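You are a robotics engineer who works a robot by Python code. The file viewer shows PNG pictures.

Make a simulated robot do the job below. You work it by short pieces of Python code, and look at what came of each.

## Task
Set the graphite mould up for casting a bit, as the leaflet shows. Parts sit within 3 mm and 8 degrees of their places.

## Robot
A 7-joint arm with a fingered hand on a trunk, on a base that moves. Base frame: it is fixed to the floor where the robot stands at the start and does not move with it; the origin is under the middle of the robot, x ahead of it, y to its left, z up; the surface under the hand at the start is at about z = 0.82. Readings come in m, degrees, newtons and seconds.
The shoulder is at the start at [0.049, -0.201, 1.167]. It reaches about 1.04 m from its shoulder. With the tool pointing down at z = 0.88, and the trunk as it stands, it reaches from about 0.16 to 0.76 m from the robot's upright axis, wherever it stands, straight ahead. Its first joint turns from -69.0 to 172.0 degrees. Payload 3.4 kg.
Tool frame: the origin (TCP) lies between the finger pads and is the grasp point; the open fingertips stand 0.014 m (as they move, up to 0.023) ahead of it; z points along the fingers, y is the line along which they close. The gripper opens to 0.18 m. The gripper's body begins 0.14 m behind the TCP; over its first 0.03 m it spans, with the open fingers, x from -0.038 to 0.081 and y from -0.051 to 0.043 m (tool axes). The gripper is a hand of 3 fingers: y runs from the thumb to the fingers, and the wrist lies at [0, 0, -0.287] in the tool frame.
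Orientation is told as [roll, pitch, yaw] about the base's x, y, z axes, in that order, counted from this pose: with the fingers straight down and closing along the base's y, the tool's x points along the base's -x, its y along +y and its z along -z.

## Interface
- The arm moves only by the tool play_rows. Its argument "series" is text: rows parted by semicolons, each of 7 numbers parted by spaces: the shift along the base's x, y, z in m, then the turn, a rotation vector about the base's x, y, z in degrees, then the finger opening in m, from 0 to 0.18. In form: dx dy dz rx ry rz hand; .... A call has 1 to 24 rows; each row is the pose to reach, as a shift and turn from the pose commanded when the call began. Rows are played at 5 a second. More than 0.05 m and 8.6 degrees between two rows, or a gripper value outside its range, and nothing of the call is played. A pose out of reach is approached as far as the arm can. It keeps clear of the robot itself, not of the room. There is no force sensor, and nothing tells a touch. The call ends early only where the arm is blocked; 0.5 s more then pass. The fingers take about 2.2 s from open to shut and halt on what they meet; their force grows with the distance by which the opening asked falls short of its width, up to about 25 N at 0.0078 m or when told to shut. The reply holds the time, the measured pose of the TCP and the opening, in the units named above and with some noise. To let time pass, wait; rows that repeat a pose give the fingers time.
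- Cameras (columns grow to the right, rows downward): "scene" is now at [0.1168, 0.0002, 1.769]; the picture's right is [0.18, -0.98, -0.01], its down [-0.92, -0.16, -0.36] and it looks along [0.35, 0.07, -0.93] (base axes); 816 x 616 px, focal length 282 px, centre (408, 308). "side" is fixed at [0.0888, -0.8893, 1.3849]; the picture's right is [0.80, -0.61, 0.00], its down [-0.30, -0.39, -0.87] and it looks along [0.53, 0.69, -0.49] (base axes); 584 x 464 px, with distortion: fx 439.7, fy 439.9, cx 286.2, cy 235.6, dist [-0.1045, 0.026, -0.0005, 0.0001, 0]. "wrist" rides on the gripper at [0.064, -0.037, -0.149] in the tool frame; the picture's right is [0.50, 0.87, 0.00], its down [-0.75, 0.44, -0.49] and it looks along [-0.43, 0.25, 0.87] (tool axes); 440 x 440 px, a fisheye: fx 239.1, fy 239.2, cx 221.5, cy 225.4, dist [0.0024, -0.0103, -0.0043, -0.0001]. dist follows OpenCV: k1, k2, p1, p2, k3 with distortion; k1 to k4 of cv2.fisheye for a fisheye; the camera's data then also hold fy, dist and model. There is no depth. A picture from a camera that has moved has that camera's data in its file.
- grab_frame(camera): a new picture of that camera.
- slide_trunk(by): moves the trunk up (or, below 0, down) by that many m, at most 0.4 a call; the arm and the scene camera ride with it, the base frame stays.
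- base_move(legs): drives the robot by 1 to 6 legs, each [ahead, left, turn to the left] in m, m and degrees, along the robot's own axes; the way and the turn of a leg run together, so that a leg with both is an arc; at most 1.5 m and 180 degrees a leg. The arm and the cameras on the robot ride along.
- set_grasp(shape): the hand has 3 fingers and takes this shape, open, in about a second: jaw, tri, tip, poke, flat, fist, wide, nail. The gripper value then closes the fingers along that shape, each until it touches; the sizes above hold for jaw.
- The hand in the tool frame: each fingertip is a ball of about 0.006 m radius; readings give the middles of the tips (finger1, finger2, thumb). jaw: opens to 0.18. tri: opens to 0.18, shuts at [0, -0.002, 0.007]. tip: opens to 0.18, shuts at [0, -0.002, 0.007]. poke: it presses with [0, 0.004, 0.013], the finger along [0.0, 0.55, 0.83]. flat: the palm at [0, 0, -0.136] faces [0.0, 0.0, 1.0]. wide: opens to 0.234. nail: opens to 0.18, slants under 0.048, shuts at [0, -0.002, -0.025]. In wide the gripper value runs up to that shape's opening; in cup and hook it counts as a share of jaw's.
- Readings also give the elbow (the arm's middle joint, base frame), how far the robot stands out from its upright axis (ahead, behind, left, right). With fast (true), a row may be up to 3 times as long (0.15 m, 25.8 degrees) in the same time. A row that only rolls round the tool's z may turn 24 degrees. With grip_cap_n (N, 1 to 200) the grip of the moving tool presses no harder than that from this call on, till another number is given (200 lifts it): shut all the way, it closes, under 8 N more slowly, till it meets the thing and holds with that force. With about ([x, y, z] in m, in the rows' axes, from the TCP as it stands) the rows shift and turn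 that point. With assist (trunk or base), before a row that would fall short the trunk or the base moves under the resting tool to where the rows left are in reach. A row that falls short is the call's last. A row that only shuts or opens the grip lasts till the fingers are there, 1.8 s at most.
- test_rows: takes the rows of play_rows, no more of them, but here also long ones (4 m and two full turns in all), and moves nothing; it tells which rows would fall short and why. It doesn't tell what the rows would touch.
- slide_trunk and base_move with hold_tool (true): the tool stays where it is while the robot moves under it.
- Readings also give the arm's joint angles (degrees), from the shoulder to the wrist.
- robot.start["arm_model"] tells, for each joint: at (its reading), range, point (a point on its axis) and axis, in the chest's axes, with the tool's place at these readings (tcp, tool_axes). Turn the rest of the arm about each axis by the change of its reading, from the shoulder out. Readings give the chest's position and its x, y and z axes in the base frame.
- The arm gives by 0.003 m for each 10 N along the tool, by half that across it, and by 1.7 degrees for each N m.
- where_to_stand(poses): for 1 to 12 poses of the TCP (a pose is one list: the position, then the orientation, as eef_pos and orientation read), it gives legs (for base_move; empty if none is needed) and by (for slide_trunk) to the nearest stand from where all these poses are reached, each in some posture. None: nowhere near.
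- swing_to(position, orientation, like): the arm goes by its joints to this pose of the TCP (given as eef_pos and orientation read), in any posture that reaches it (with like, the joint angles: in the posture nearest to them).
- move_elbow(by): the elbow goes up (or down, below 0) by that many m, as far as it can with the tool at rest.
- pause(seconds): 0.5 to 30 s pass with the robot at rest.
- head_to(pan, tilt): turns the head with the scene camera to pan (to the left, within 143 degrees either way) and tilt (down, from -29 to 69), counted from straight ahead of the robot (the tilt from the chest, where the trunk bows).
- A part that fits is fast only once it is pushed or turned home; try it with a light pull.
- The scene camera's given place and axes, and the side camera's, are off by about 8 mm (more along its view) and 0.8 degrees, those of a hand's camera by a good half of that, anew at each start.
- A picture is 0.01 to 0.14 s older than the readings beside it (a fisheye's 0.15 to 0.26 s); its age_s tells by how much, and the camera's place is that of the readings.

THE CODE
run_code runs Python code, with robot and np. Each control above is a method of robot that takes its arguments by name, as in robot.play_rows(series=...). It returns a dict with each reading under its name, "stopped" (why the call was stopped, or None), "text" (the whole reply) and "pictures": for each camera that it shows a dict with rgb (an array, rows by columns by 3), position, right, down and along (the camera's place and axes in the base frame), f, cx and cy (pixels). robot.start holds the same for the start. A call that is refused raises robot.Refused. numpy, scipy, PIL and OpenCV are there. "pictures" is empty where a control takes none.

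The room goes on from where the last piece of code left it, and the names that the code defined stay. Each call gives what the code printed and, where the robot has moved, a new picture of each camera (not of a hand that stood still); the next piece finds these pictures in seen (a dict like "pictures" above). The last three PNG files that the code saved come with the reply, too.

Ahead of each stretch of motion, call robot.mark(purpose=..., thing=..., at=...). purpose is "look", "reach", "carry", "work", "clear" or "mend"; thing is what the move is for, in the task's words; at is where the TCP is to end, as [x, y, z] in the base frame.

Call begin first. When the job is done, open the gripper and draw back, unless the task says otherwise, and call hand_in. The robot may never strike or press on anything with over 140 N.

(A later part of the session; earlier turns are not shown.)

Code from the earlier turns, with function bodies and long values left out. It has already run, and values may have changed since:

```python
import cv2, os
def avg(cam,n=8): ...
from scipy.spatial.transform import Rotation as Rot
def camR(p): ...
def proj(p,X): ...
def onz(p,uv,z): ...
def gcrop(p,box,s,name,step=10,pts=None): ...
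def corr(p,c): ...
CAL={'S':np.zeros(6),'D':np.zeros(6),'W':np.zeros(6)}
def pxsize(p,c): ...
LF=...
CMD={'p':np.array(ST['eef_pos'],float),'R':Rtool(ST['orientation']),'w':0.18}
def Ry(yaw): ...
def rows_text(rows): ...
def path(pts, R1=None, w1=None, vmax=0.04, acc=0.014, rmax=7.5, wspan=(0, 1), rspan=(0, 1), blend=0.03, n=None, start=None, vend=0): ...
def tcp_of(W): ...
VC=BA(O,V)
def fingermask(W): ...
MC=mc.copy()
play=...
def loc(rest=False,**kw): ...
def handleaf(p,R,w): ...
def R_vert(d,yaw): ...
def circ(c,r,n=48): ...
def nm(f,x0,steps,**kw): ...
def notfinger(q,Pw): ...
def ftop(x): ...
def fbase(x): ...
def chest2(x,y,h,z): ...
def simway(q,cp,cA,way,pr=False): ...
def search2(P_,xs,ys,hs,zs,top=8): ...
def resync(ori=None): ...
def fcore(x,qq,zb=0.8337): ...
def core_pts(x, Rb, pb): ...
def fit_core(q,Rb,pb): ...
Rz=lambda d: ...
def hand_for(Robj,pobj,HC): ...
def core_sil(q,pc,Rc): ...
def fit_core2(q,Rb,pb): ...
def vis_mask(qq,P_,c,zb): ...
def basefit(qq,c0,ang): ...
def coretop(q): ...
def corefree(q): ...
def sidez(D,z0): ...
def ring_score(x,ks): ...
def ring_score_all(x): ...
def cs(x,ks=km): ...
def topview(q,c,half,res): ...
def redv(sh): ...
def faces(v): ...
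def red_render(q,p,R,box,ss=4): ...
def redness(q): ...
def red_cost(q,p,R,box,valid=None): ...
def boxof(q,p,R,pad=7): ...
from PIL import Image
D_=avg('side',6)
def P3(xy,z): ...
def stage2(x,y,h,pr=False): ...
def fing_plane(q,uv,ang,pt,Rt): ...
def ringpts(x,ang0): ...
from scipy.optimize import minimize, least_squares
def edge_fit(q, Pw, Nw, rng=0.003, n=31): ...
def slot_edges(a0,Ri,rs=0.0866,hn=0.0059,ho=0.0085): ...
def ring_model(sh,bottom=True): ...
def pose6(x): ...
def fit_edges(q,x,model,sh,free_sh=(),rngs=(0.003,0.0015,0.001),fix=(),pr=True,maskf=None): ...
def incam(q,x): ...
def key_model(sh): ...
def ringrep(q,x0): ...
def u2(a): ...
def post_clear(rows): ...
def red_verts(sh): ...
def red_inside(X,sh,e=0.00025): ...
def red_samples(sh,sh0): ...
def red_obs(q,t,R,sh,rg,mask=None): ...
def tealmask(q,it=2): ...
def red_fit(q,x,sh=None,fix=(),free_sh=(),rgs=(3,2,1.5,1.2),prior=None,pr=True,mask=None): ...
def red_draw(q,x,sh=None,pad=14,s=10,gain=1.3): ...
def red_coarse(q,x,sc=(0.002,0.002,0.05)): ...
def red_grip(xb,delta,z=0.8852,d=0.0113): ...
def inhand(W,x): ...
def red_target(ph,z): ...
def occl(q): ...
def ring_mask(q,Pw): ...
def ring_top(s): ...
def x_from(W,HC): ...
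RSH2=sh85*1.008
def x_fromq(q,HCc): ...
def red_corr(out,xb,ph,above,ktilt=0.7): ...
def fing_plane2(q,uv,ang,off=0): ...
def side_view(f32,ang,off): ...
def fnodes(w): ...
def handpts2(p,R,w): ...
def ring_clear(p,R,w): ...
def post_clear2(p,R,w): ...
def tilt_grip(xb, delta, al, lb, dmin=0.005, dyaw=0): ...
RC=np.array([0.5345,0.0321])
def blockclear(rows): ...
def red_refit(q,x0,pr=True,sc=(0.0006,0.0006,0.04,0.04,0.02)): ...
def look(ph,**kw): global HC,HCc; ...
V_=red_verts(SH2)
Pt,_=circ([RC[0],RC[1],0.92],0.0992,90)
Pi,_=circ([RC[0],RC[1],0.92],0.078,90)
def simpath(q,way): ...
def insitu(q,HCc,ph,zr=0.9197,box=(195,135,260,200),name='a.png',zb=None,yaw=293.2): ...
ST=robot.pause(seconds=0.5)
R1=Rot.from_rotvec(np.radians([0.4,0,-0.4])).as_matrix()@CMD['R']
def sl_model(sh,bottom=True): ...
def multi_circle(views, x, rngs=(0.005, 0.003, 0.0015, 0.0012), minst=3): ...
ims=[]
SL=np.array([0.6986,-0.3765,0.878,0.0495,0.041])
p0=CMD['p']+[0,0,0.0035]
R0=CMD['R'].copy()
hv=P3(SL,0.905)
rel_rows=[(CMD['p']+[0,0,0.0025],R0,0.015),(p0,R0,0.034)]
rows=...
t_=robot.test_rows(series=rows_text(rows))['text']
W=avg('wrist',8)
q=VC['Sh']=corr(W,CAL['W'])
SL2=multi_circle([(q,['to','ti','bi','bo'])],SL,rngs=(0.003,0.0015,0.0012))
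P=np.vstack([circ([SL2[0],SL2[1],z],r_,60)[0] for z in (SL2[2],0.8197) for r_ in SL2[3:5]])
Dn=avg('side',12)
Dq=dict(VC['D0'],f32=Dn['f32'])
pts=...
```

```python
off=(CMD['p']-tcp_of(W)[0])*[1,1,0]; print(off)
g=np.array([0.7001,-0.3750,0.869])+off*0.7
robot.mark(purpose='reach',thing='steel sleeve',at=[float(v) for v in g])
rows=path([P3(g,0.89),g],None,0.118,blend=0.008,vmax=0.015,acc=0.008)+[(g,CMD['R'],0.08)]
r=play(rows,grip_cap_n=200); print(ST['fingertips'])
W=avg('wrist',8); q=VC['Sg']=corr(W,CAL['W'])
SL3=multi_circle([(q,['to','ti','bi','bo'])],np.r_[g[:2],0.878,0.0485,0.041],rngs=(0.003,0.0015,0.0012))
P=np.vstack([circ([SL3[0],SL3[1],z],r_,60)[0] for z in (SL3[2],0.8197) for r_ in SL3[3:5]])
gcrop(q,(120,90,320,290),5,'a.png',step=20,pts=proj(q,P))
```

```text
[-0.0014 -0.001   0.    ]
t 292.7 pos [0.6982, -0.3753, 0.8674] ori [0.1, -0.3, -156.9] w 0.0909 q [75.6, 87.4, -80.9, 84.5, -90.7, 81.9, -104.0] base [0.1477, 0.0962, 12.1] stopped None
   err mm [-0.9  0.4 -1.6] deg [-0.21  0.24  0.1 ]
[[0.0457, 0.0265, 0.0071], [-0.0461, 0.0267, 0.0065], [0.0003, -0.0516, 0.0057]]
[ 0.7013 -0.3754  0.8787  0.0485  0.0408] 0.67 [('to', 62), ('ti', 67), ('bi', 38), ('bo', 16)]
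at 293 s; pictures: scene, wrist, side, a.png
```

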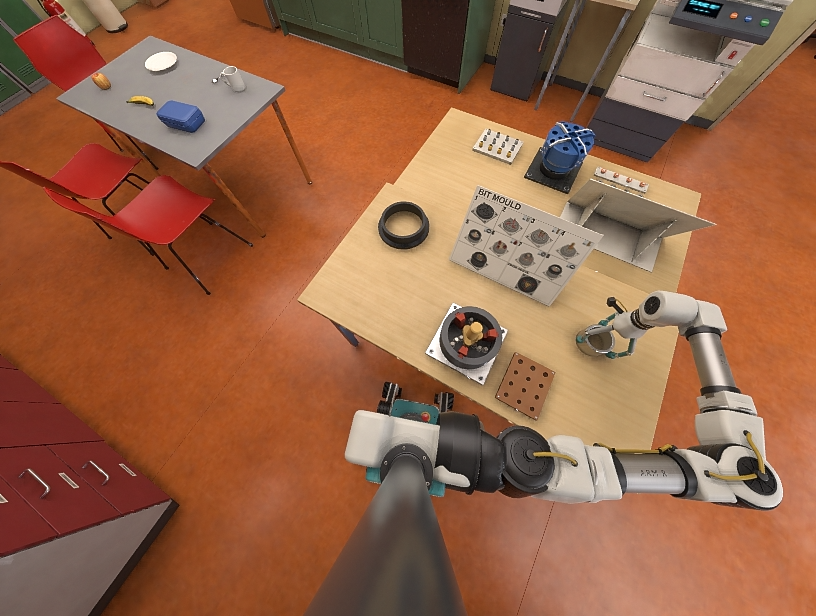

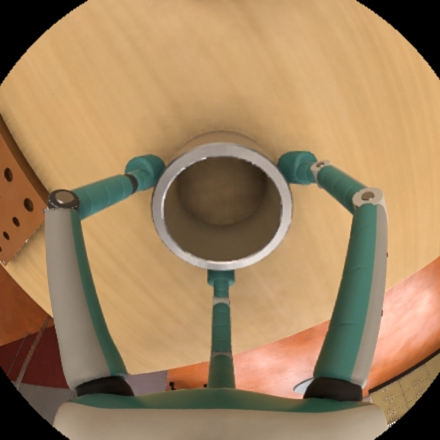

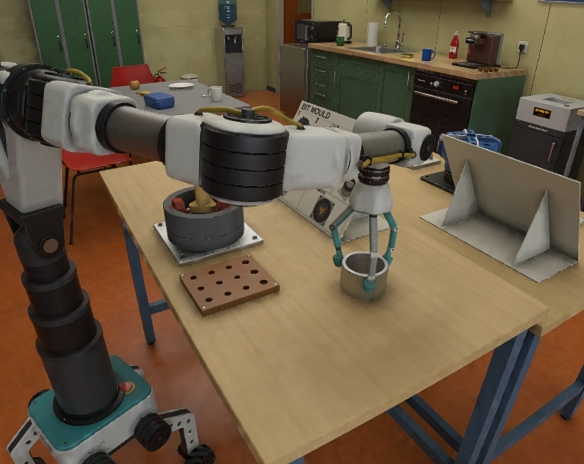

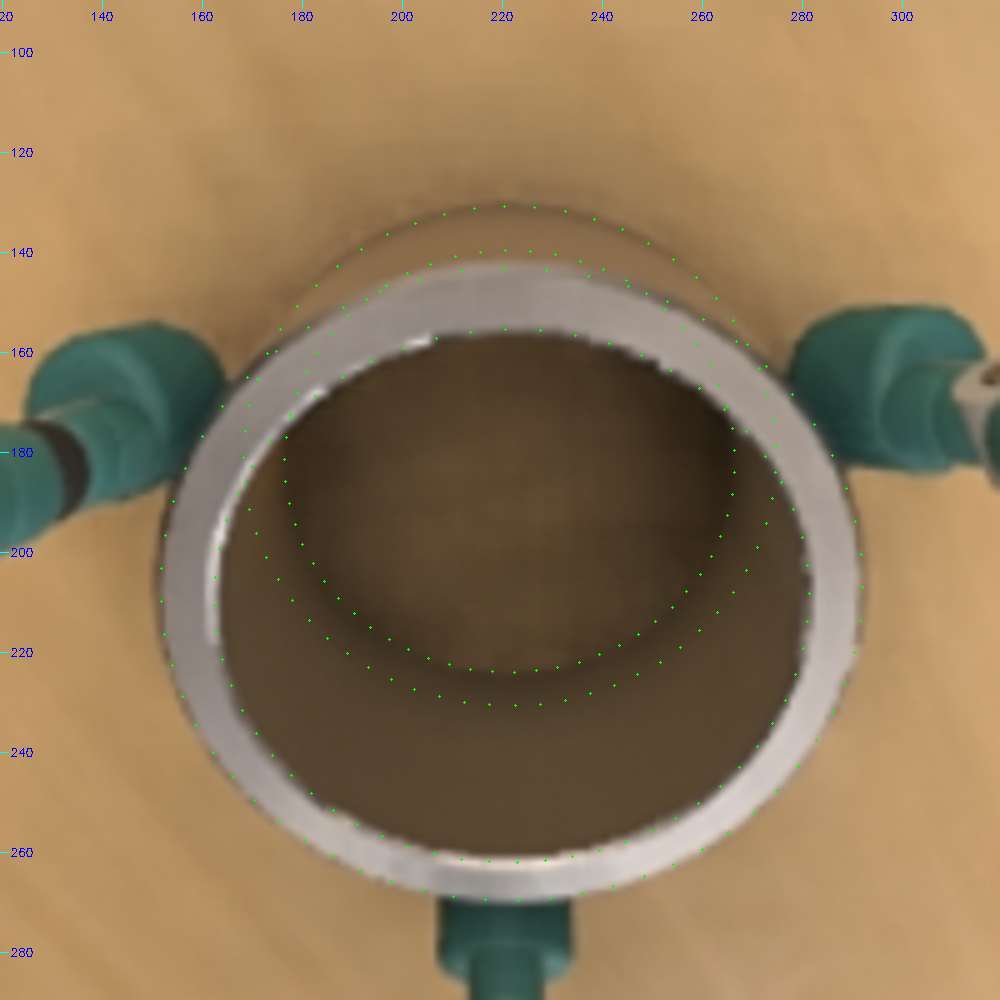

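```python
pt,Rt=tcp_of(W)[:2]; cs=np.r_[SL3[:2],0.8197]; print(cs-pt)
OFF=np.array([-0.0012,0.0008,0.0003])
tgt=np.r_[RC-(cs-pt)[:2]*0.7-OFF[:2],0.995]; p0=CMD['p']
robot.mark(purpose='carry',thing='steel sleeve',at=[float(tgt[0]),float(tgt[1]),0.953])
rows=path([P3(p0,0.96),P3((0.60,-0.13),1.07),P3(tgt,1.07),tgt],blend=[0.05,0.08,0.02],vmax=0.036,acc=0.009)
print(len(rows),[(round(float(np.linalg.norm(p_[:2]-RC)),3),round(float(p_[2]-0.05),3)) for p_,R_,w_ in rows],min(handleaf(*r_) for r_ in rows))
t_=robot.test_rows(series=rows_text(rows))['text']; assert 'every row' in t_, t_
r=play(rows); print(ST['fingertips'])
Wn=avg('wrist',10); k,W2,q2=loc(rest=True); qq=dict(q2,f32=Wn['f32']); qq.pop('fm',None)
gcrop(np.clip(qq['f32']*1.5,0,255).astype('uint8'),(110,90,330,310),5,'a.png',step=20)
Dn=avg('side',12); gcrop(np.clip(Dn['f32']*1.6,0,255).astype('uint8'),(158,150,250,235),12,'c.png',step=10)
```

```text
[ 0.0012 -0.0017 -0.0482]
22 [(0.44, 0.823), (0.44, 0.837), (0.44, 0.859), (0.436, 0.889), (0.415, 0.917), (0.383, 0.934), (0.35, 0.947), (0.318, 0.961), (0.285, 0.974), (0.252, 0.988), (0.219, 1.0), (0.185, 1.01), (0.15, 1.016), (0.115, 1.019), (0.079, 1.02), (0.044, 1.02), (0.01, 1.018), (0.001, 0.995), (0.001, 0.973), (0.001, 0.957), (0.001, 0.948), (0.001, 0.945)] 0.13852579714822238
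t 298.4 pos [0.5351, 0.0315, 0.9956] ori [-0.1, -0.3, -156.9] w 0.0909 q [87.8, 51.5, -76.4, 125.6, -86.5, 100.2, -27.1] base [0.1477, 0.0962, 12.1] stopped None
   err mm [ 0.3 -1.   0.6] deg [-0.03  0.32  0.1 ]
[[0.0458, 0.0283, 0.0075], [-0.0448, 0.0278, 0.0062], [0.0003, -0.0516, 0.0057]]
W99 n 10 med res 0.16 bad [] tcp [0.5345 0.0343 0.9944] -cmd [-0.4  1.8 -0.6] -read [-0.6  2.8 -1.2] rot [-0.17  0.34  0.13]
at 298 s; pictures: scene, wrist, side, a.png, c.png
```

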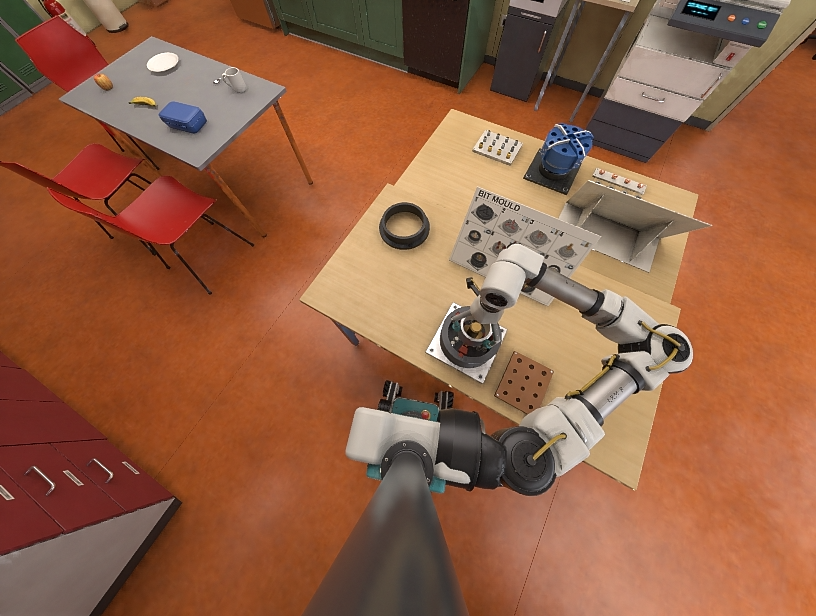

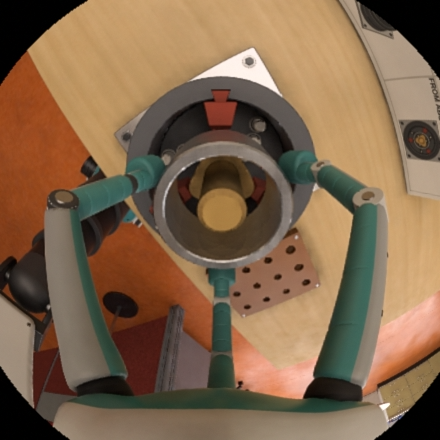

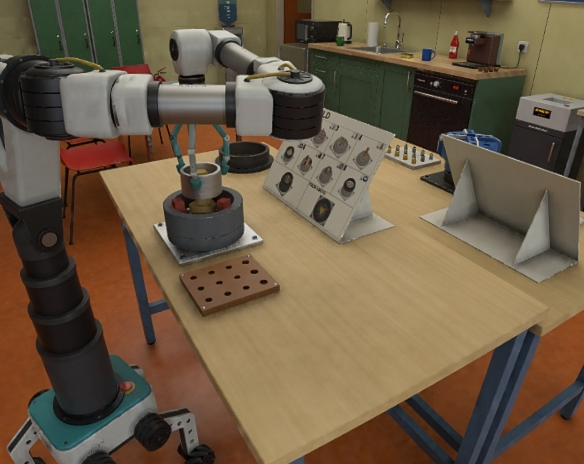

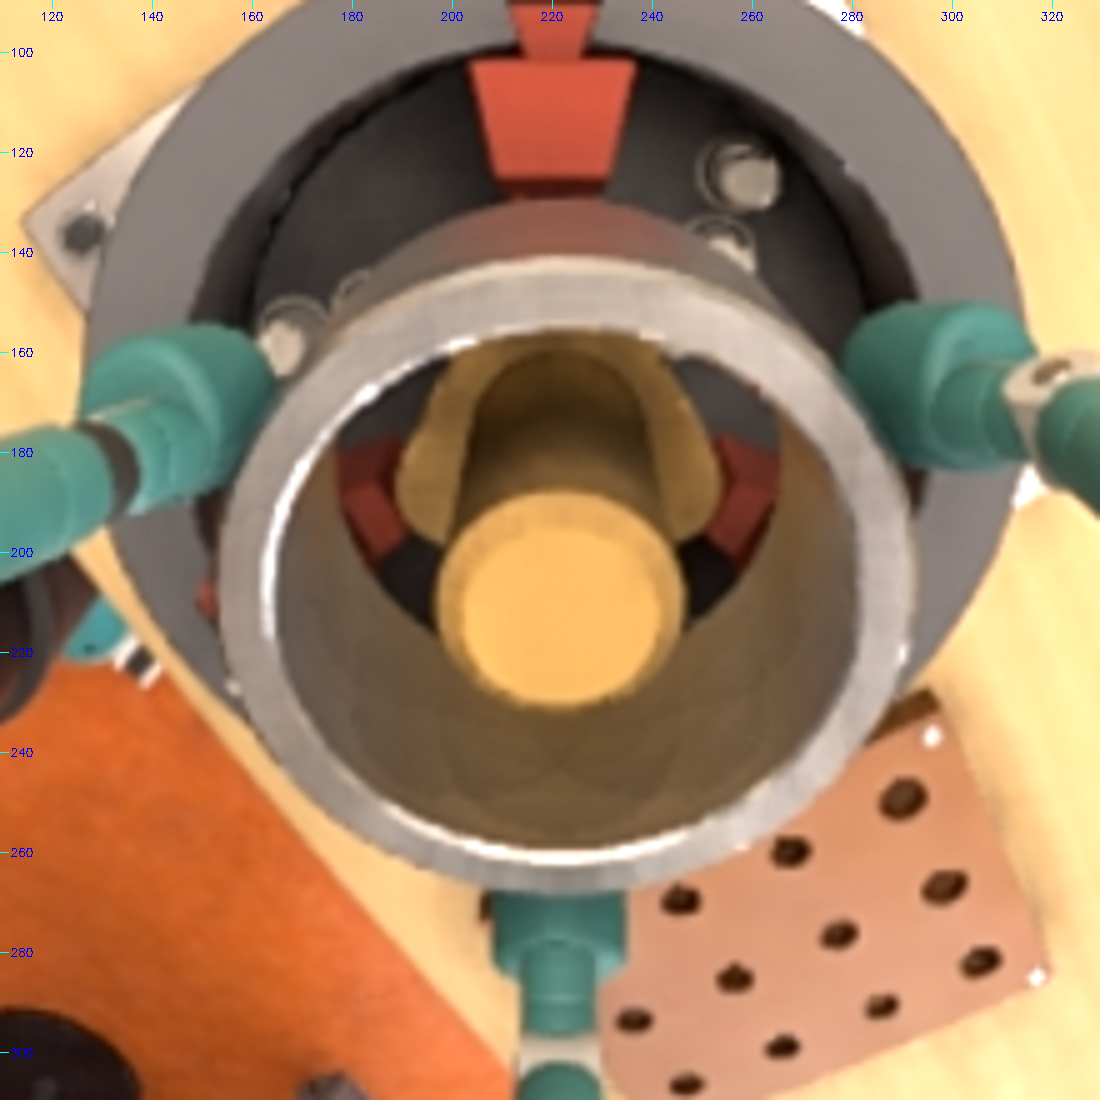

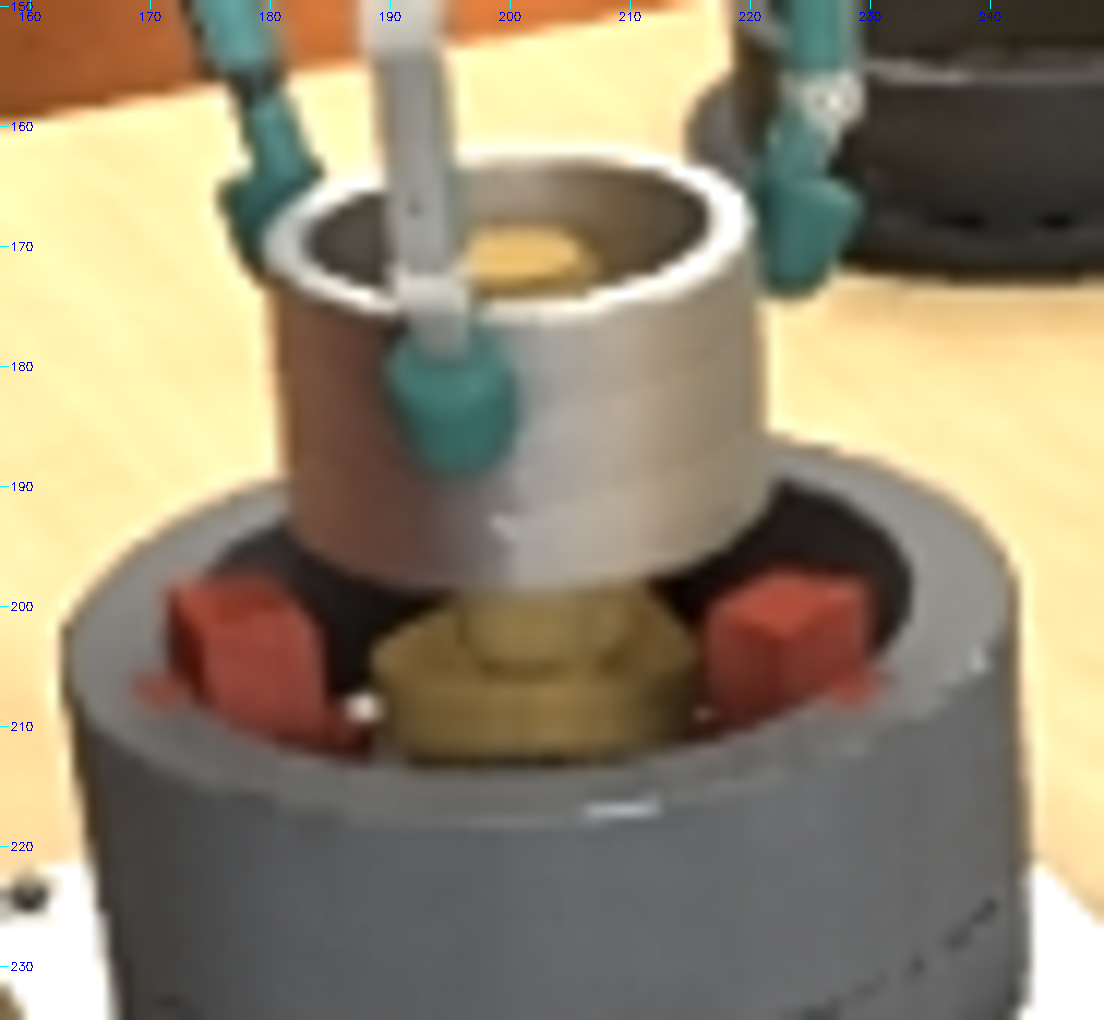

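```python
def sleeve_fit(q,x0,sh,fix=(5,),free=()):
    camb=np.degrees(np.arctan2(*(q['position'][:2]-x0[:2])[::-1]))
    def model(sh):
        Ro,Ri,H,Rb=sh; P1,N1=circ([0,0,0],Ro,90); P2,N2=circ([0,0,0],Ri,90); P3_,N3=circ([0,0,-H],Rb,90); P4,N4=circ([0,0,-H],Ri,90)
        a=np.abs((np.degrees(np.arctan2(N1[:,1],N1[:,0]))-camb+180)%360-180); k3=a<32; k4=(a>85)&(a<135)
        return np.r_[P1,P2,P3_[k3],P4[k4]],np.r_[N1,N2,N3[k3],N4[k4]],np.r_[np.zeros(90),np.ones(90),np.full(k3.sum(),2),np.full(k4.sum(),3)]
    def mk(q,Pw):
        uv=np.clip(np.round(proj(q,Pw)).astype(int),0,439); return ~tealmask(q,2)[uv[:,1],uv[:,0]]
    x,sh=fit_edges(q,x0,model,sh,free_sh=free,fix=fix,maskf=mk,rngs=(0.002,0.0012,0.001))
    t,R=pose6(x); return x,sh,t+R@[0,0,-sh[2]],t+model(sh)[0]@R.T
xs0,shs,b0,P0=sleeve_fit(VC['Sg'],np.r_[SL3[:3],0,0,0],[0.0487,0.0408,0.059,0.0485],fix=(3,4,5),free=(0,1,3))
print(b0, incam(VC['Sg'],xs0)[0])
t0=qq['position']+camR(qq).T@incam(VC['Sg'],xs0)[0]
xs,_,b,P=sleeve_fit(qq,np.r_[t0,0,0,0],shs); print(b,incam(qq,xs)[0])
def steelmask(q,Pw):
    v=q['position']-Pw; X=Pw+v*((xs[2]-Pw[:,2])/v[:,2])[:,None]; return ring_mask(q,Pw)&(np.linalg.norm(X[:,:2]-xs[:2],axis=1)>0.053)
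qq.pop('oc',None)
xr,_=fit_edges(qq,[RC[0],RC[1],0.9197,0,0,np.radians(293.1)],ring_top,RSH2,fix=(3,4,5),maskf=steelmask,rngs=(0.003,0.002,0.001))
print('sleeve bottom - ring centre mm',((b[:2]-xr[:2])*1000).round(1),'z',b[2].round(4))
gcrop(np.clip(qq['f32']*1.5,0,255).astype('uint8'),(110,70,330,290),5,'a.png',step=20,pts=proj(qq,np.r_[P,xr[:3]+ring_top(RSH2)[0]@pose6(xr)[1].T]))
Dq=dict(VC['D0'],f32=Dn['f32']); t,R=pose6(xs)
gcrop(np.clip(Dn['f32']*1.6,0,255).astype('uint8'),(158,150,250,235),12,'c.png',step=10,pts=proj(Dq,np.r_[t+np.r_[circ([0,0,0],shs[0],60)[0],circ([0,0,-shs[2]],shs[0],60)[0]]@R.T,circ(xr[:3],0.0992,90)[0]]))
```

```text
pos [ 0.7007 -0.3762  0.8777] tilt [0. 0.] yaw 0.0 sh [0.0485 0.0413 0.059  0.0501] res [0.21, 0.37, 0.17, 0.37] 179
[ 0.7007 -0.3762  0.8187] [ 0.0004 -0.0069  0.1631]
pos [0.536  0.0314 1.0034] tilt [0.78 0.49] yaw 0.0 sh [0.0485 0.0413 0.059  0.0501] res [0.35, 0.39, 0.15, 0.38] 179
[0.5354 0.0322 0.9444] [ 0.0012 -0.0074  0.1636]
pos [0.5343 0.0323 0.9204] tilt [0. 0.] yaw 293.1 sh [0.0992 0.078  0.0541 0.087  0.0061 0.0088] res [0.11, 0.32, None, None] 105
sleeve bottom - ring centre mm [ 1.1 -0.1] z 0.9444
at 298 s; pictures: a.png, c.png
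```

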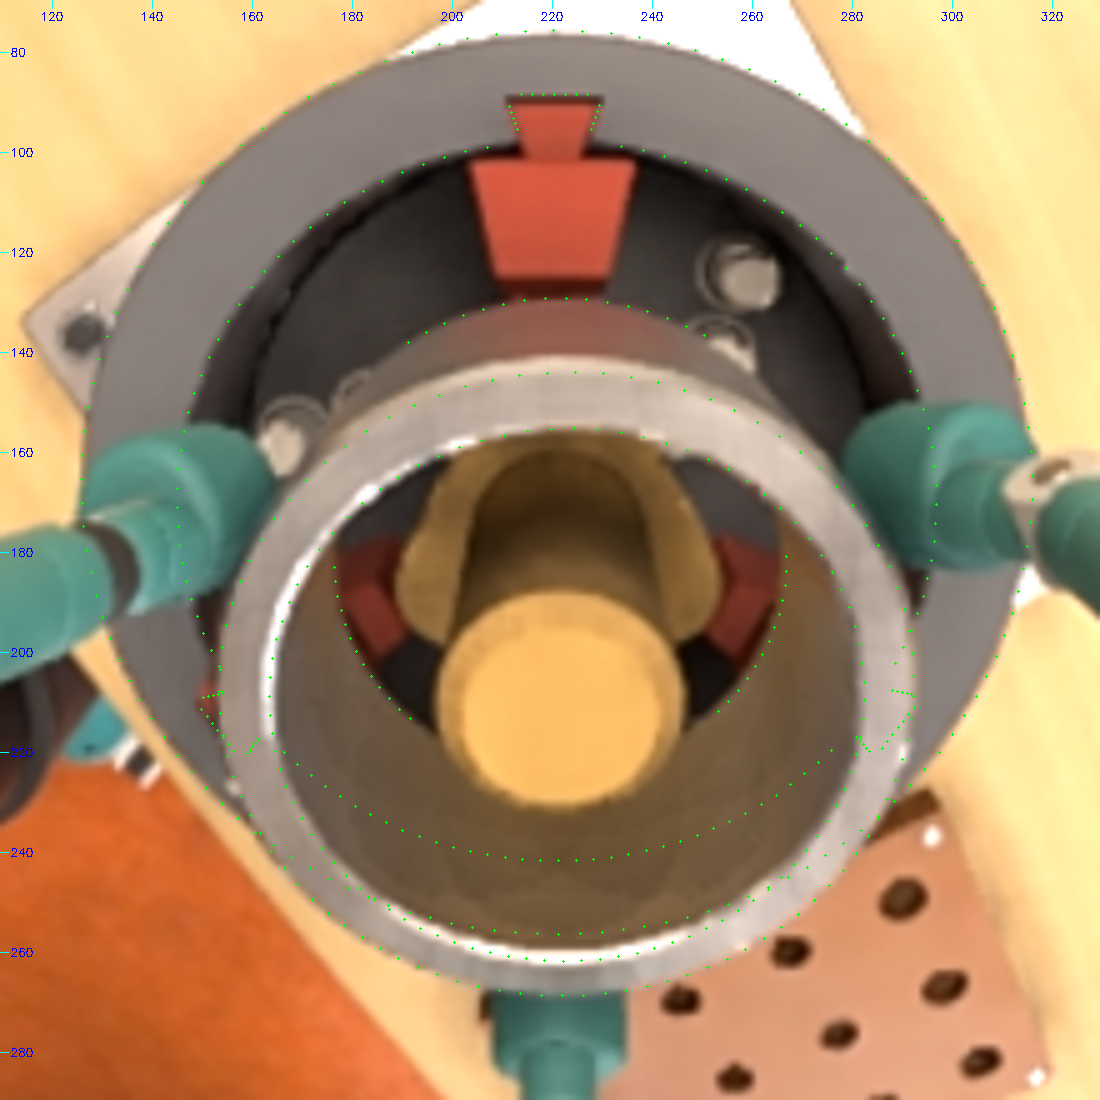

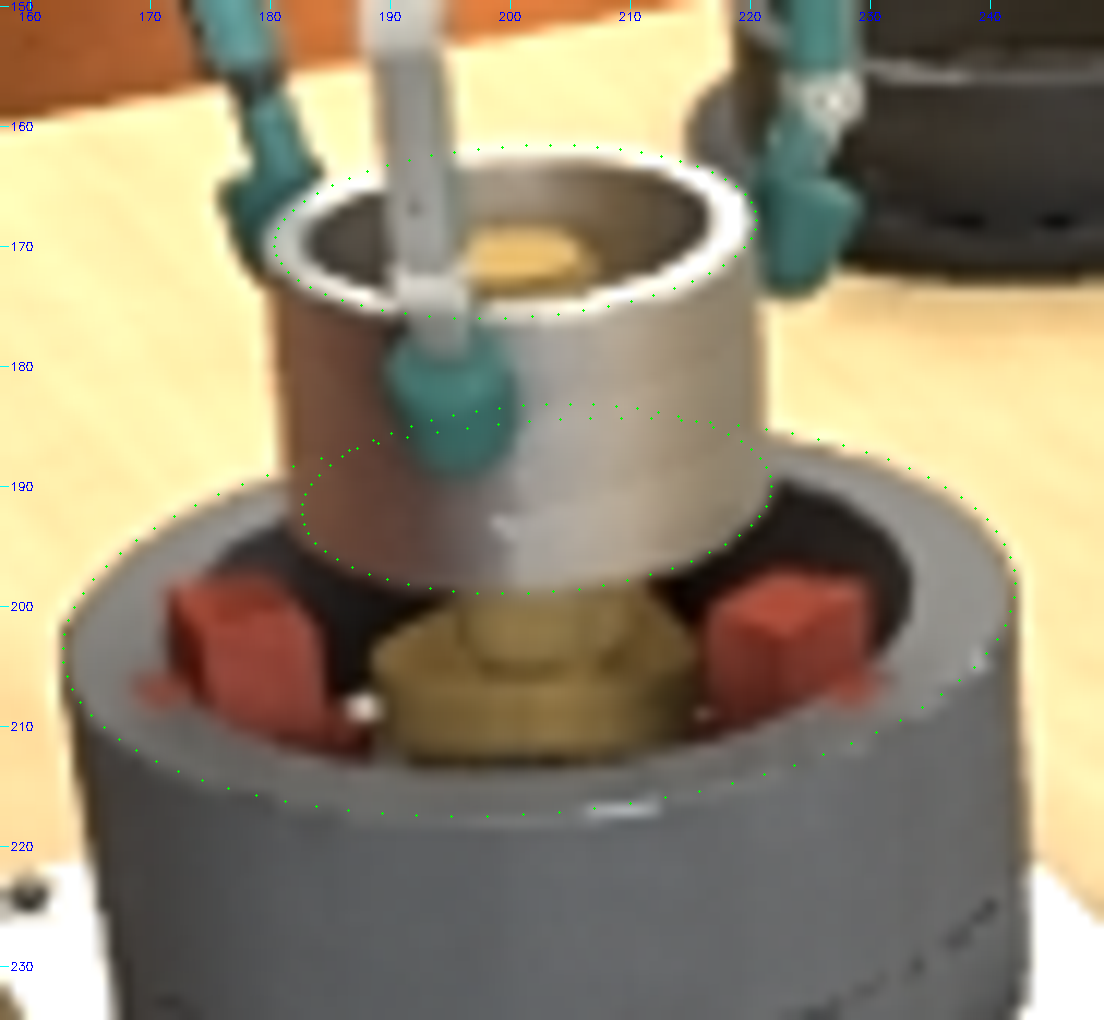

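```python
Rc=Rot.from_rotvec(np.radians([-0.3,-0.3,0])).as_matrix()
p1=CMD['p']+[-0.0005,-0.00035,0]+(Rc-np.eye(3))@[0,0,0.05]
robot.mark(purpose='carry',thing='steel sleeve',at=[float(p1[0]),float(p1[1]),0.955])
rows=path([p1+[0,0,-0.004],p1+[0,0,-0.0405]],Rc@CMD['R'],blend=0.002,vmax=0.0065,acc=0.0025,rspan=(0,0.35)); print(len(rows))
r=play(rows); print(ST['fingertips'])
Wn=avg('wrist',10); k,W2,q2=loc(rest=True); qq=dict(q2,f32=Wn['f32']); qq.pop('fm',None)
t0=qq['position']+camR(qq).T@incam(VC['Sg'],xs0)[0]
xs,_,b,P=sleeve_fit(qq,np.r_[t0,0,0,0],shs); print(b,incam(qq,xs)[0])
gcrop(np.clip(qq['f32']*1.5,0,255).astype('uint8'),(110,70,330,290),5,'a.png',step=20)
Dn=avg('side',12); Dq=dict(VC['D0'],f32=Dn['f32'])
gcrop(np.clip(Dn['f32']*1.6,0,255).astype('uint8'),(158,150,250,235),12,'c.png',step=10,pts=proj(Dq,np.r_[circ([RC[0],RC[1],0.9635],0.0485,60)[0],circ(xr[:3],0.0992,90)[0]]))
```

```text
10
t 300.6 pos [0.5335, 0.0338, 0.9551] ori [0.5, -0.1, -157.4] w 0.0909 q [83.9, 51.9, -78.6, 126.6, -91.9, 97.5, -26.6] base [0.1477, 0.0962, 12.1] stopped None
   err mm [-0.6  1.4  0.6] deg [-0.2  0.2 -0.4]
[[0.0468, 0.0268, 0.0066], [-0.0448, 0.0278, 0.0062], [0.0003, -0.0516, 0.0057]]
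W100 n 13 med res 0.17 bad [('bolt1', np.float64(1.0))] tcp [0.5327 0.0351 0.9563] -cmd [-1.4  2.7  1.8] -read [-0.8  1.3  1.2] rot [-0.53  0.05 -0.43]
pos [0.5343 0.0324 0.9652] tilt [ 0.04 -0.03] yaw 0.0 sh [0.0485 0.0413 0.059  0.0501] res [0.31, 0.23, 0.22, 0.2] 176
[0.5343 0.0325 0.9062] [ 0.0013 -0.0078  0.1637]
at 301 s; pictures: scene, wrist, side, a.png, c.png
```

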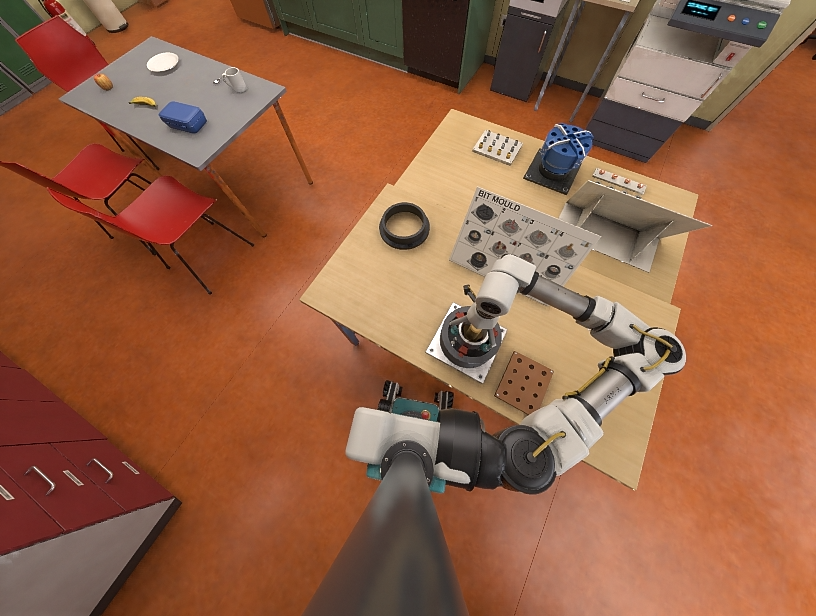

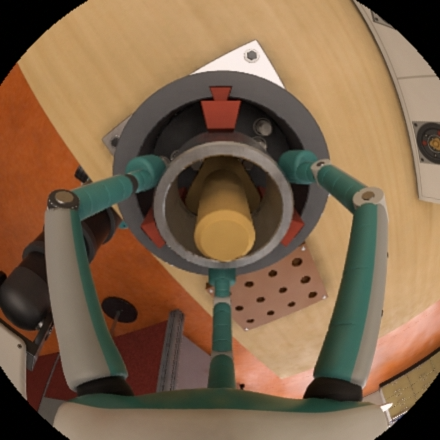

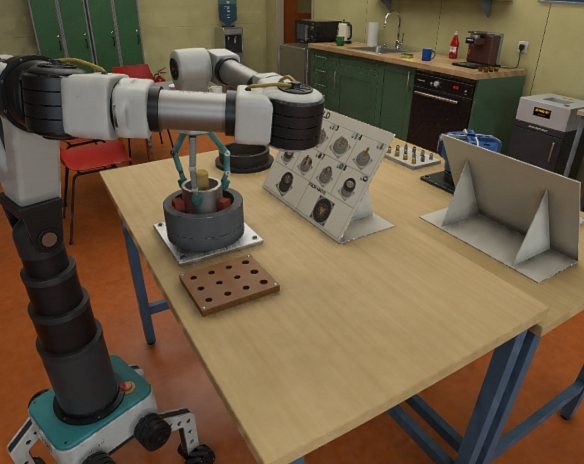

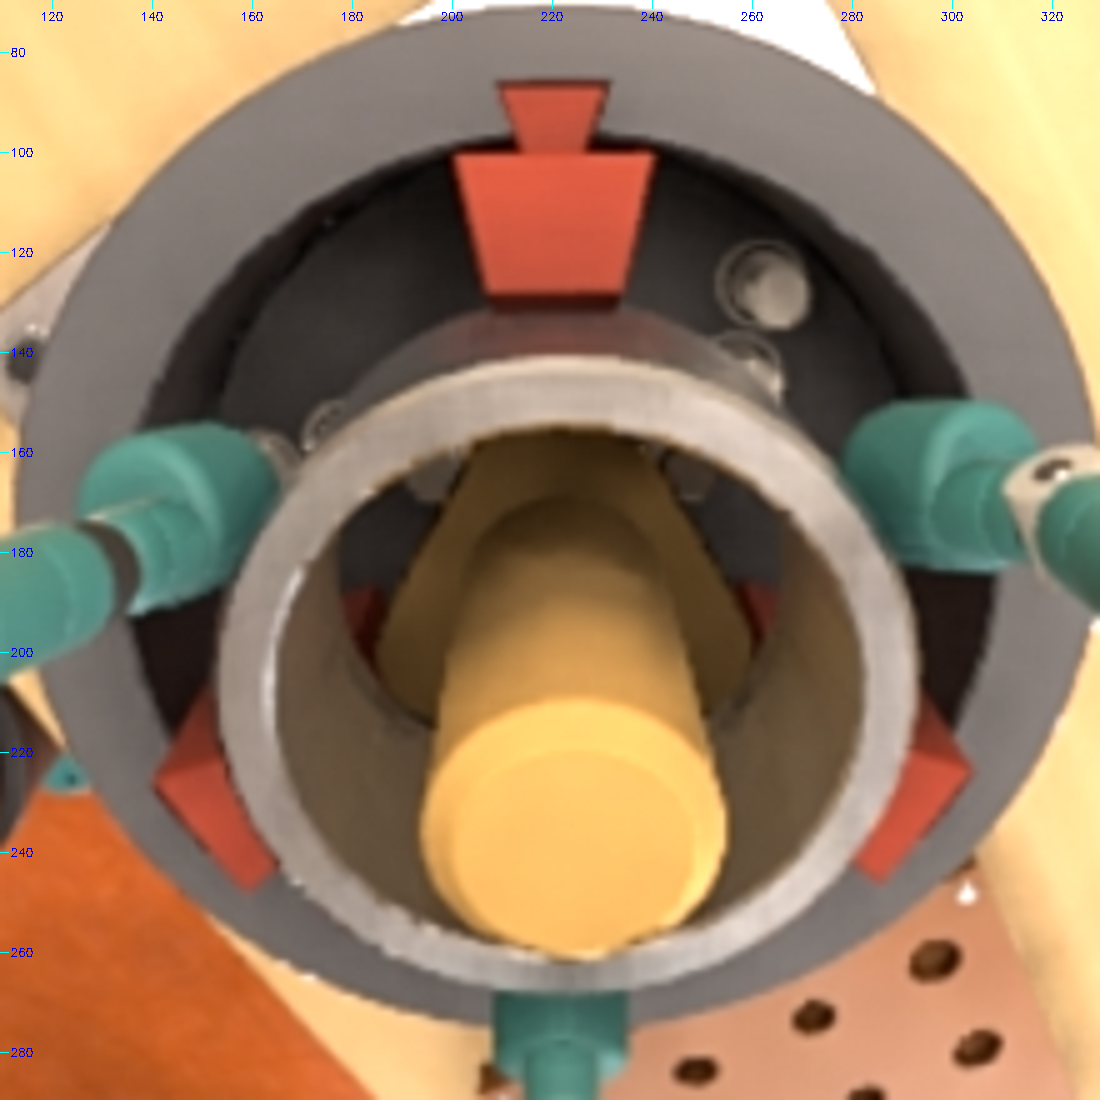

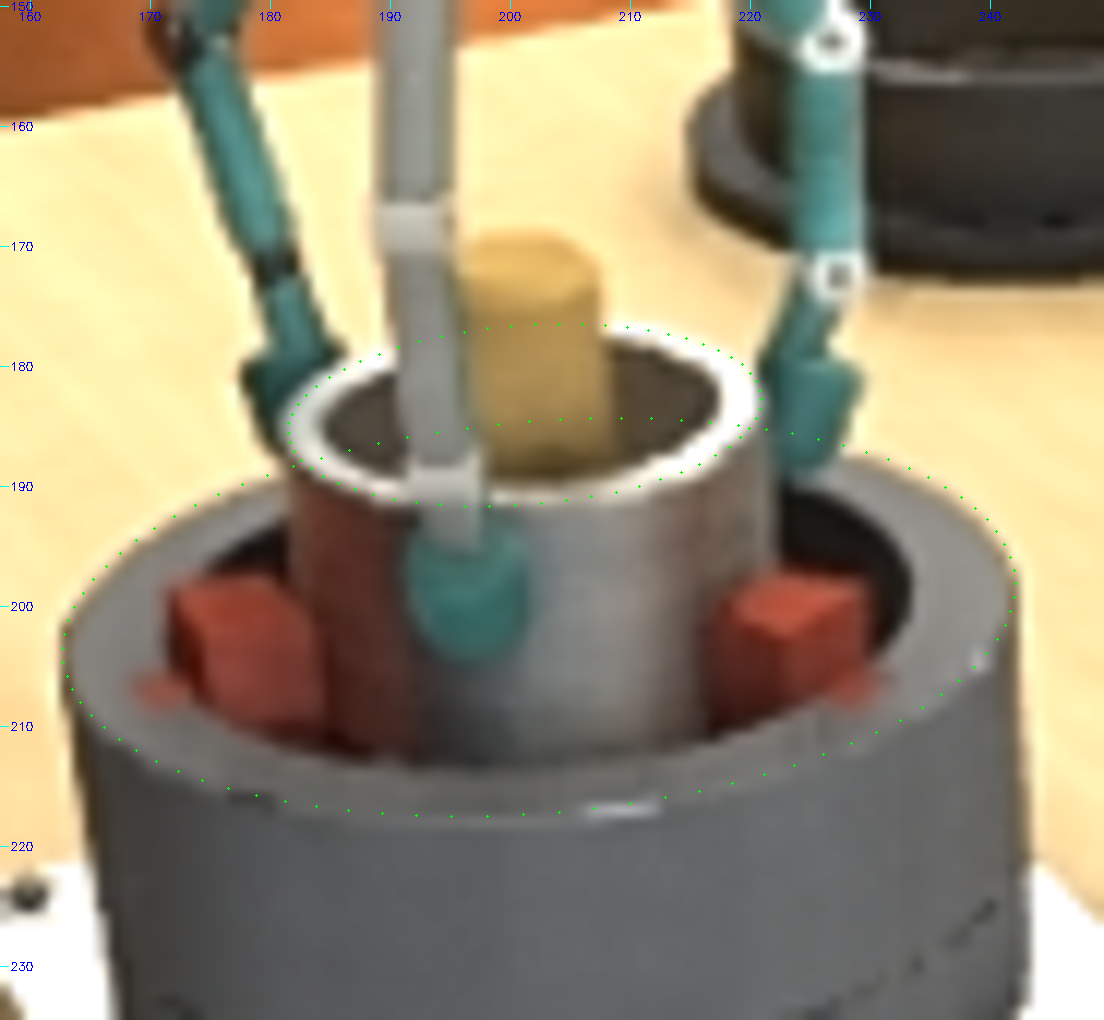

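```python
def leafview(q,u0,u1,v0,v1,res=0.0003,gain=1.4):
    ex=LF[1]-LF[0]; ey=LF[2]-LF[0]; W_=np.linalg.norm(ex); H_=np.linalg.norm(ey)
    us=np.arange(u0,u1,res/W_); vs=np.arange(v0,v1,res/H_); X=LF[0]+vs[:,None,None]*ey+us[None,:,None]*ex
    uv=proj(q,X.reshape(-1,3)).astype(np.float32); return np.clip(cv2.remap(q['f32'],uv[:,0].reshape(len(vs),-1),uv[:,1].reshape(len(vs),-1),cv2.INTER_CUBIC)*gain,0,255).astype('uint8')
cand=[]
for k,q in VC.items():
    if 'f32' not in q: continue
    for nm_,u,v in (('s8',0.87,0.55),('fin',0.27,0.85),('top',0.73,0.85)):
        X=LF[0]+u*(LF[1]-LF[0])+v*(LF[2]-LF[0]); uv=proj(q,X)[0]; h_,w_=q['f32'].shape[:2]
        if 15<uv[0]<w_-15 and 15<uv[1]<h_-15 and (w_!=440 or (np.hypot(uv[0]-220,uv[1]-222)<215 and not fingermask(q)[int(uv[1]),int(uv[0])])): cand.append((nm_,round(float(pxsize(q,X)),5),k))
for n in ('s8','fin','top'): print(sorted([c for c in cand if c[0]==n])[:5])
b8=sorted([c for c in cand if c[0]=='s8']); bf=sorted([c for c in cand if c[0]=='fin']); bt=sorted([c for c in cand if c[0]=='top'])
Image.fromarray(np.hstack([leafview(VC[c[2]],0.48,1.02,0.36,0.74) for c in b8[:2]])).save('a.png')
Image.fromarray(np.hstack([leafview(VC[bf[0][2]],0.05,0.5,0.66,1.02,0.00025),leafview(VC[bt[0][2]],0.5,0.95,0.66,1.02,0.00025)])).save('b.png')
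Sn=avg('scene',10); D2=VC['D0']
Image.fromarray(np.hstack([gcrop(np.clip(Sn['f32']*1.8,0,255).astype('uint8'),(370,192,440,262),10,None),gcrop(np.clip(D_['f32']*2.2,0,255).astype('uint8'),(209,122,279,192),10,None)])).save('c.png')
```

```text
[('s8', 0.00107, 'W3'), ('s8', 0.00125, 'W73'), ('s8', 0.00147, 'Bh'), ('s8', 0.00154, 'Bg'), ('s8', 0.00163, 'W46')]
[('fin', 0.00135, 'W68'), ('fin', 0.00139, 'W67'), ('fin', 0.00176, 'W23'), ('fin', 0.00177, 'W21'), ('fin', 0.00177, 'W22')]
[('top', 0.00073, 'W68'), ('top', 0.00086, 'W67'), ('top', 0.00107, 'W56'), ('top', 0.00107, 'W57'), ('top', 0.00113, 'W3')]
at 301 s; pictures: a.png, b.png, c.png
```

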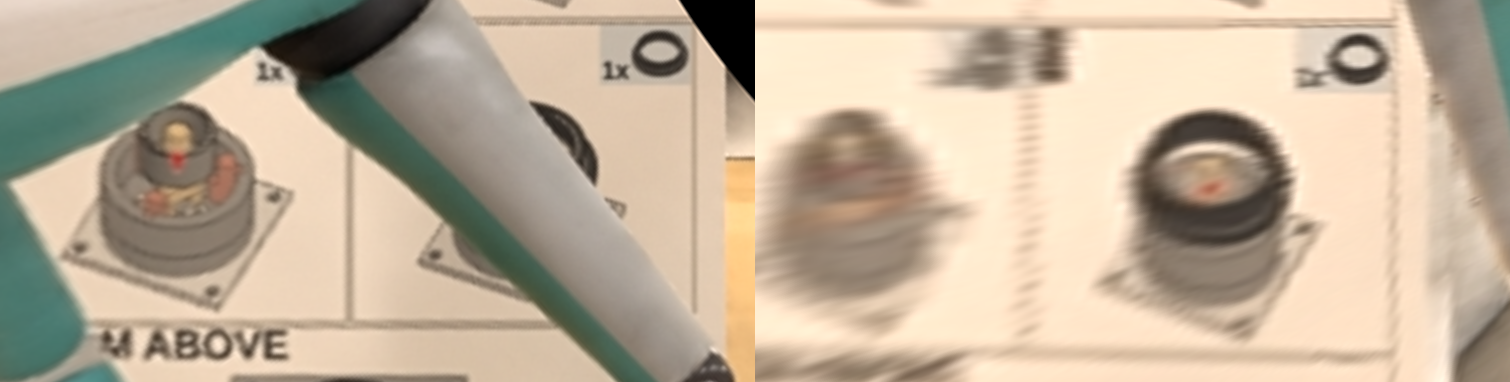

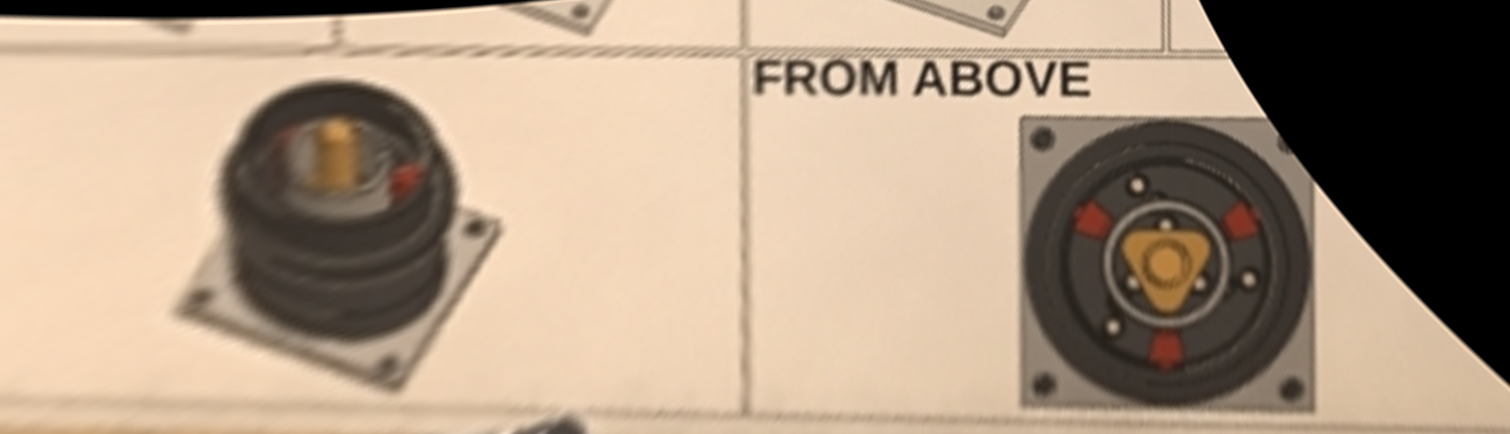

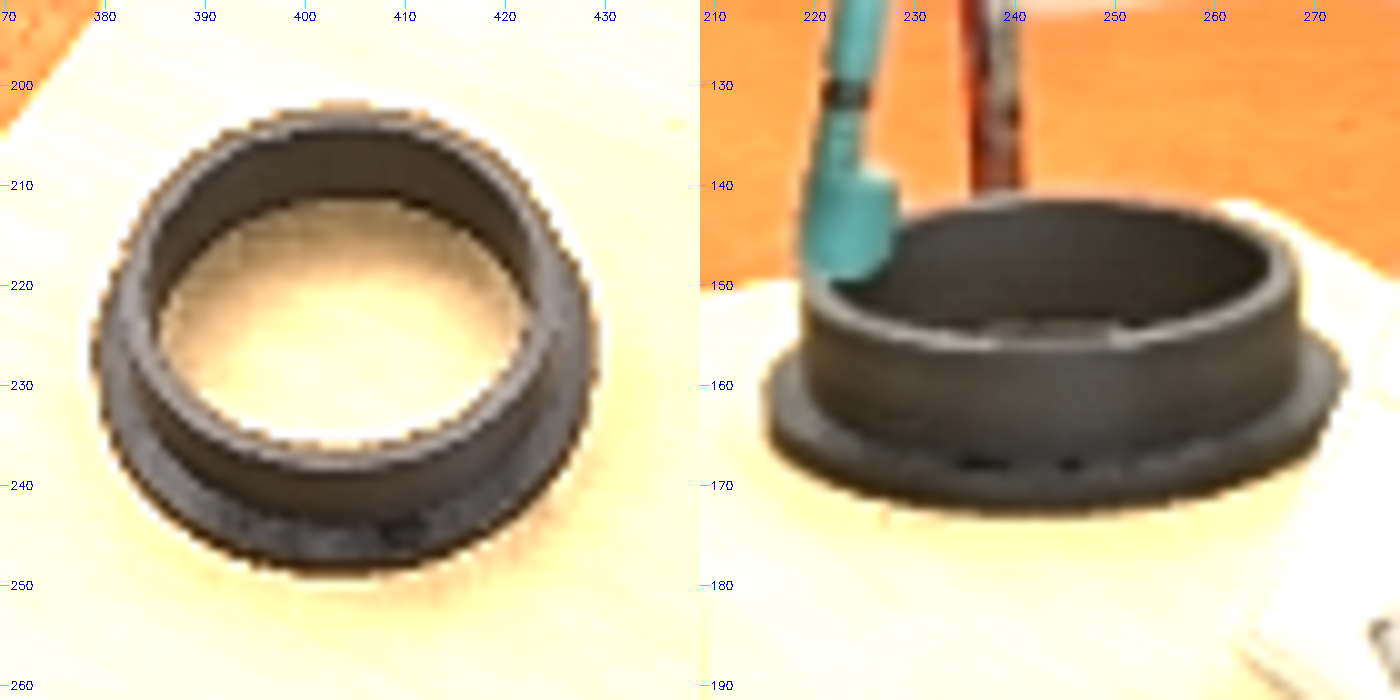

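```python
def fun_fit(views,x,fix=(),rngs=(0.008,0.004,0.003)):
    # x = cx,cy,ztop,Ro,Ri,Rflange
    x=np.array(x,float); fx=[i for i in range(6) if i not in fix]
    for rg in rngs:
        obs=[]
        for q,kinds in views:
            px=pxsize(q,x[:3])
            for kind in kinds:
                z=x[2] if kind[0]=='t' else 0.8197; j={'to':3,'ti':4,'bf':5}[kind]
                Pw,Nw=circ([x[0],x[1],z],x[j],90); uv=proj(q,Pw); h_,w_=q['f32'].shape[:2]; ok=(uv.min(1)>4)&(uv[:,0]<w_-4)&(uv[:,1]<h_-4)
                if w_==440: ok&=(np.hypot(uv[:,0]-220,uv[:,1]-222)<235); ok&=notfinger(q,Pw)
                v=q['position']-Pw; c_=(v*Nw).sum(1)/np.linalg.norm(v[:,:2],axis=1)
                if kind=='bf': ok&=c_>0.2
                if kind=='to' and w_!=440: ok&=c_<-0.35
                if kind=='ti' and w_!=440: ok&=c_>0.35
                if not ok.any(): continue
                off,st,uv=edge_fit(q,Pw[ok],Nw[ok],rg*max(1,px/0.002)); g=st*px*1000>4; obs.append((q,kind,j,uv[g],1/px))
        def res(z):
            y=x.copy(); y[fx]=z
            return np.concatenate([(np.linalg.norm(onz(q,uv,y[2] if kind[0]=='t' else 0.8197)[:,:2]-y[:2],axis=1)-y[j])*wt for q,kind,j,uv,wt in obs if len(uv)])
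        s_=least_squares(res,x[fx],loss='soft_l1',f_scale=0.3,x_scale=1e-3); x[fx]=s_.x
    print(x.round(4),np.median(np.abs(s_.fun)).round(2),[(k,len(uv)) for q,k,j,uv,w in obs]); return x
Sq=corr(Sn,CAL['S']); Dq=dict(VC['D0'],f32=D_['f32'])
FU=fun_fit([(Sq,['to','ti','bf']),(Dq,['to','bf'])],[0.908,0.435,0.875,0.0915,0.083,0.11])
ims=[]
for q in (Sq,Dq):
    P=np.vstack([circ([FU[0],FU[1],z],r_,60)[0] for z,r_ in ((FU[2],FU[3]),(FU[2],FU[4]),(0.8197,FU[5]))]); uv=proj(q,P); c=uv.mean(0).round().astype(int); h=35
    ims.append(gcrop(np.clip(q['f32']*1.5,0,255).astype('uint8'),(c[0]-h,c[1]-h,c[0]+h,c[1]+h),10,None,step=20,pts=uv))
Image.fromarray(np.hstack(ims)).save('a.png')
qn=np.array(ST['joint angles']); out_=[]
for bx in (0.15,0.19,0.22):
  for by in (0.2,0.26,0.32,0.38):
    for bh in (12,25,38,50):
        cp,cA=chest2(bx,by,bh,1.2195); lg=Rz(-bh)[:2,:2]@(np.array([0.489,0.64])-[bx,by]); legc=np.hypot(max(abs(lg[0])-0.29,0),max(abs(lg[1])-0.255,0))-0.03
        way=[('fh',P3(FU,0.95),170),('f',P3(FU,0.86),170),('fu',P3(FU,0.96),170),('mid',P3((0.66,0.25),1.06),170),('m',P3(MC,1.06),170),('m',P3(MC,0.95),170),('m',P3(MC,1.04),170)]
        q_,r_=simway(qn,cp,cA,way)
        if r_[2]<0.001 and r_[0]>7: out_.append((round(np.hypot(bx-0.148,by-0.096)+abs(bh-12)*0.004,3),bx,by,bh,r_,round(legc,3),round(0.365+0.125*by-bx,3)))
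for o in sorted(out_)[:14]: print(o)
```

```text
[0.9109 0.438  0.8703 0.0953 0.0789 0.1088] 0.16 [('to', 38), ('ti', 32), ('bf', 36), ('to', 36), ('bf', 38)]
at 301 s; pictures: a.png
```

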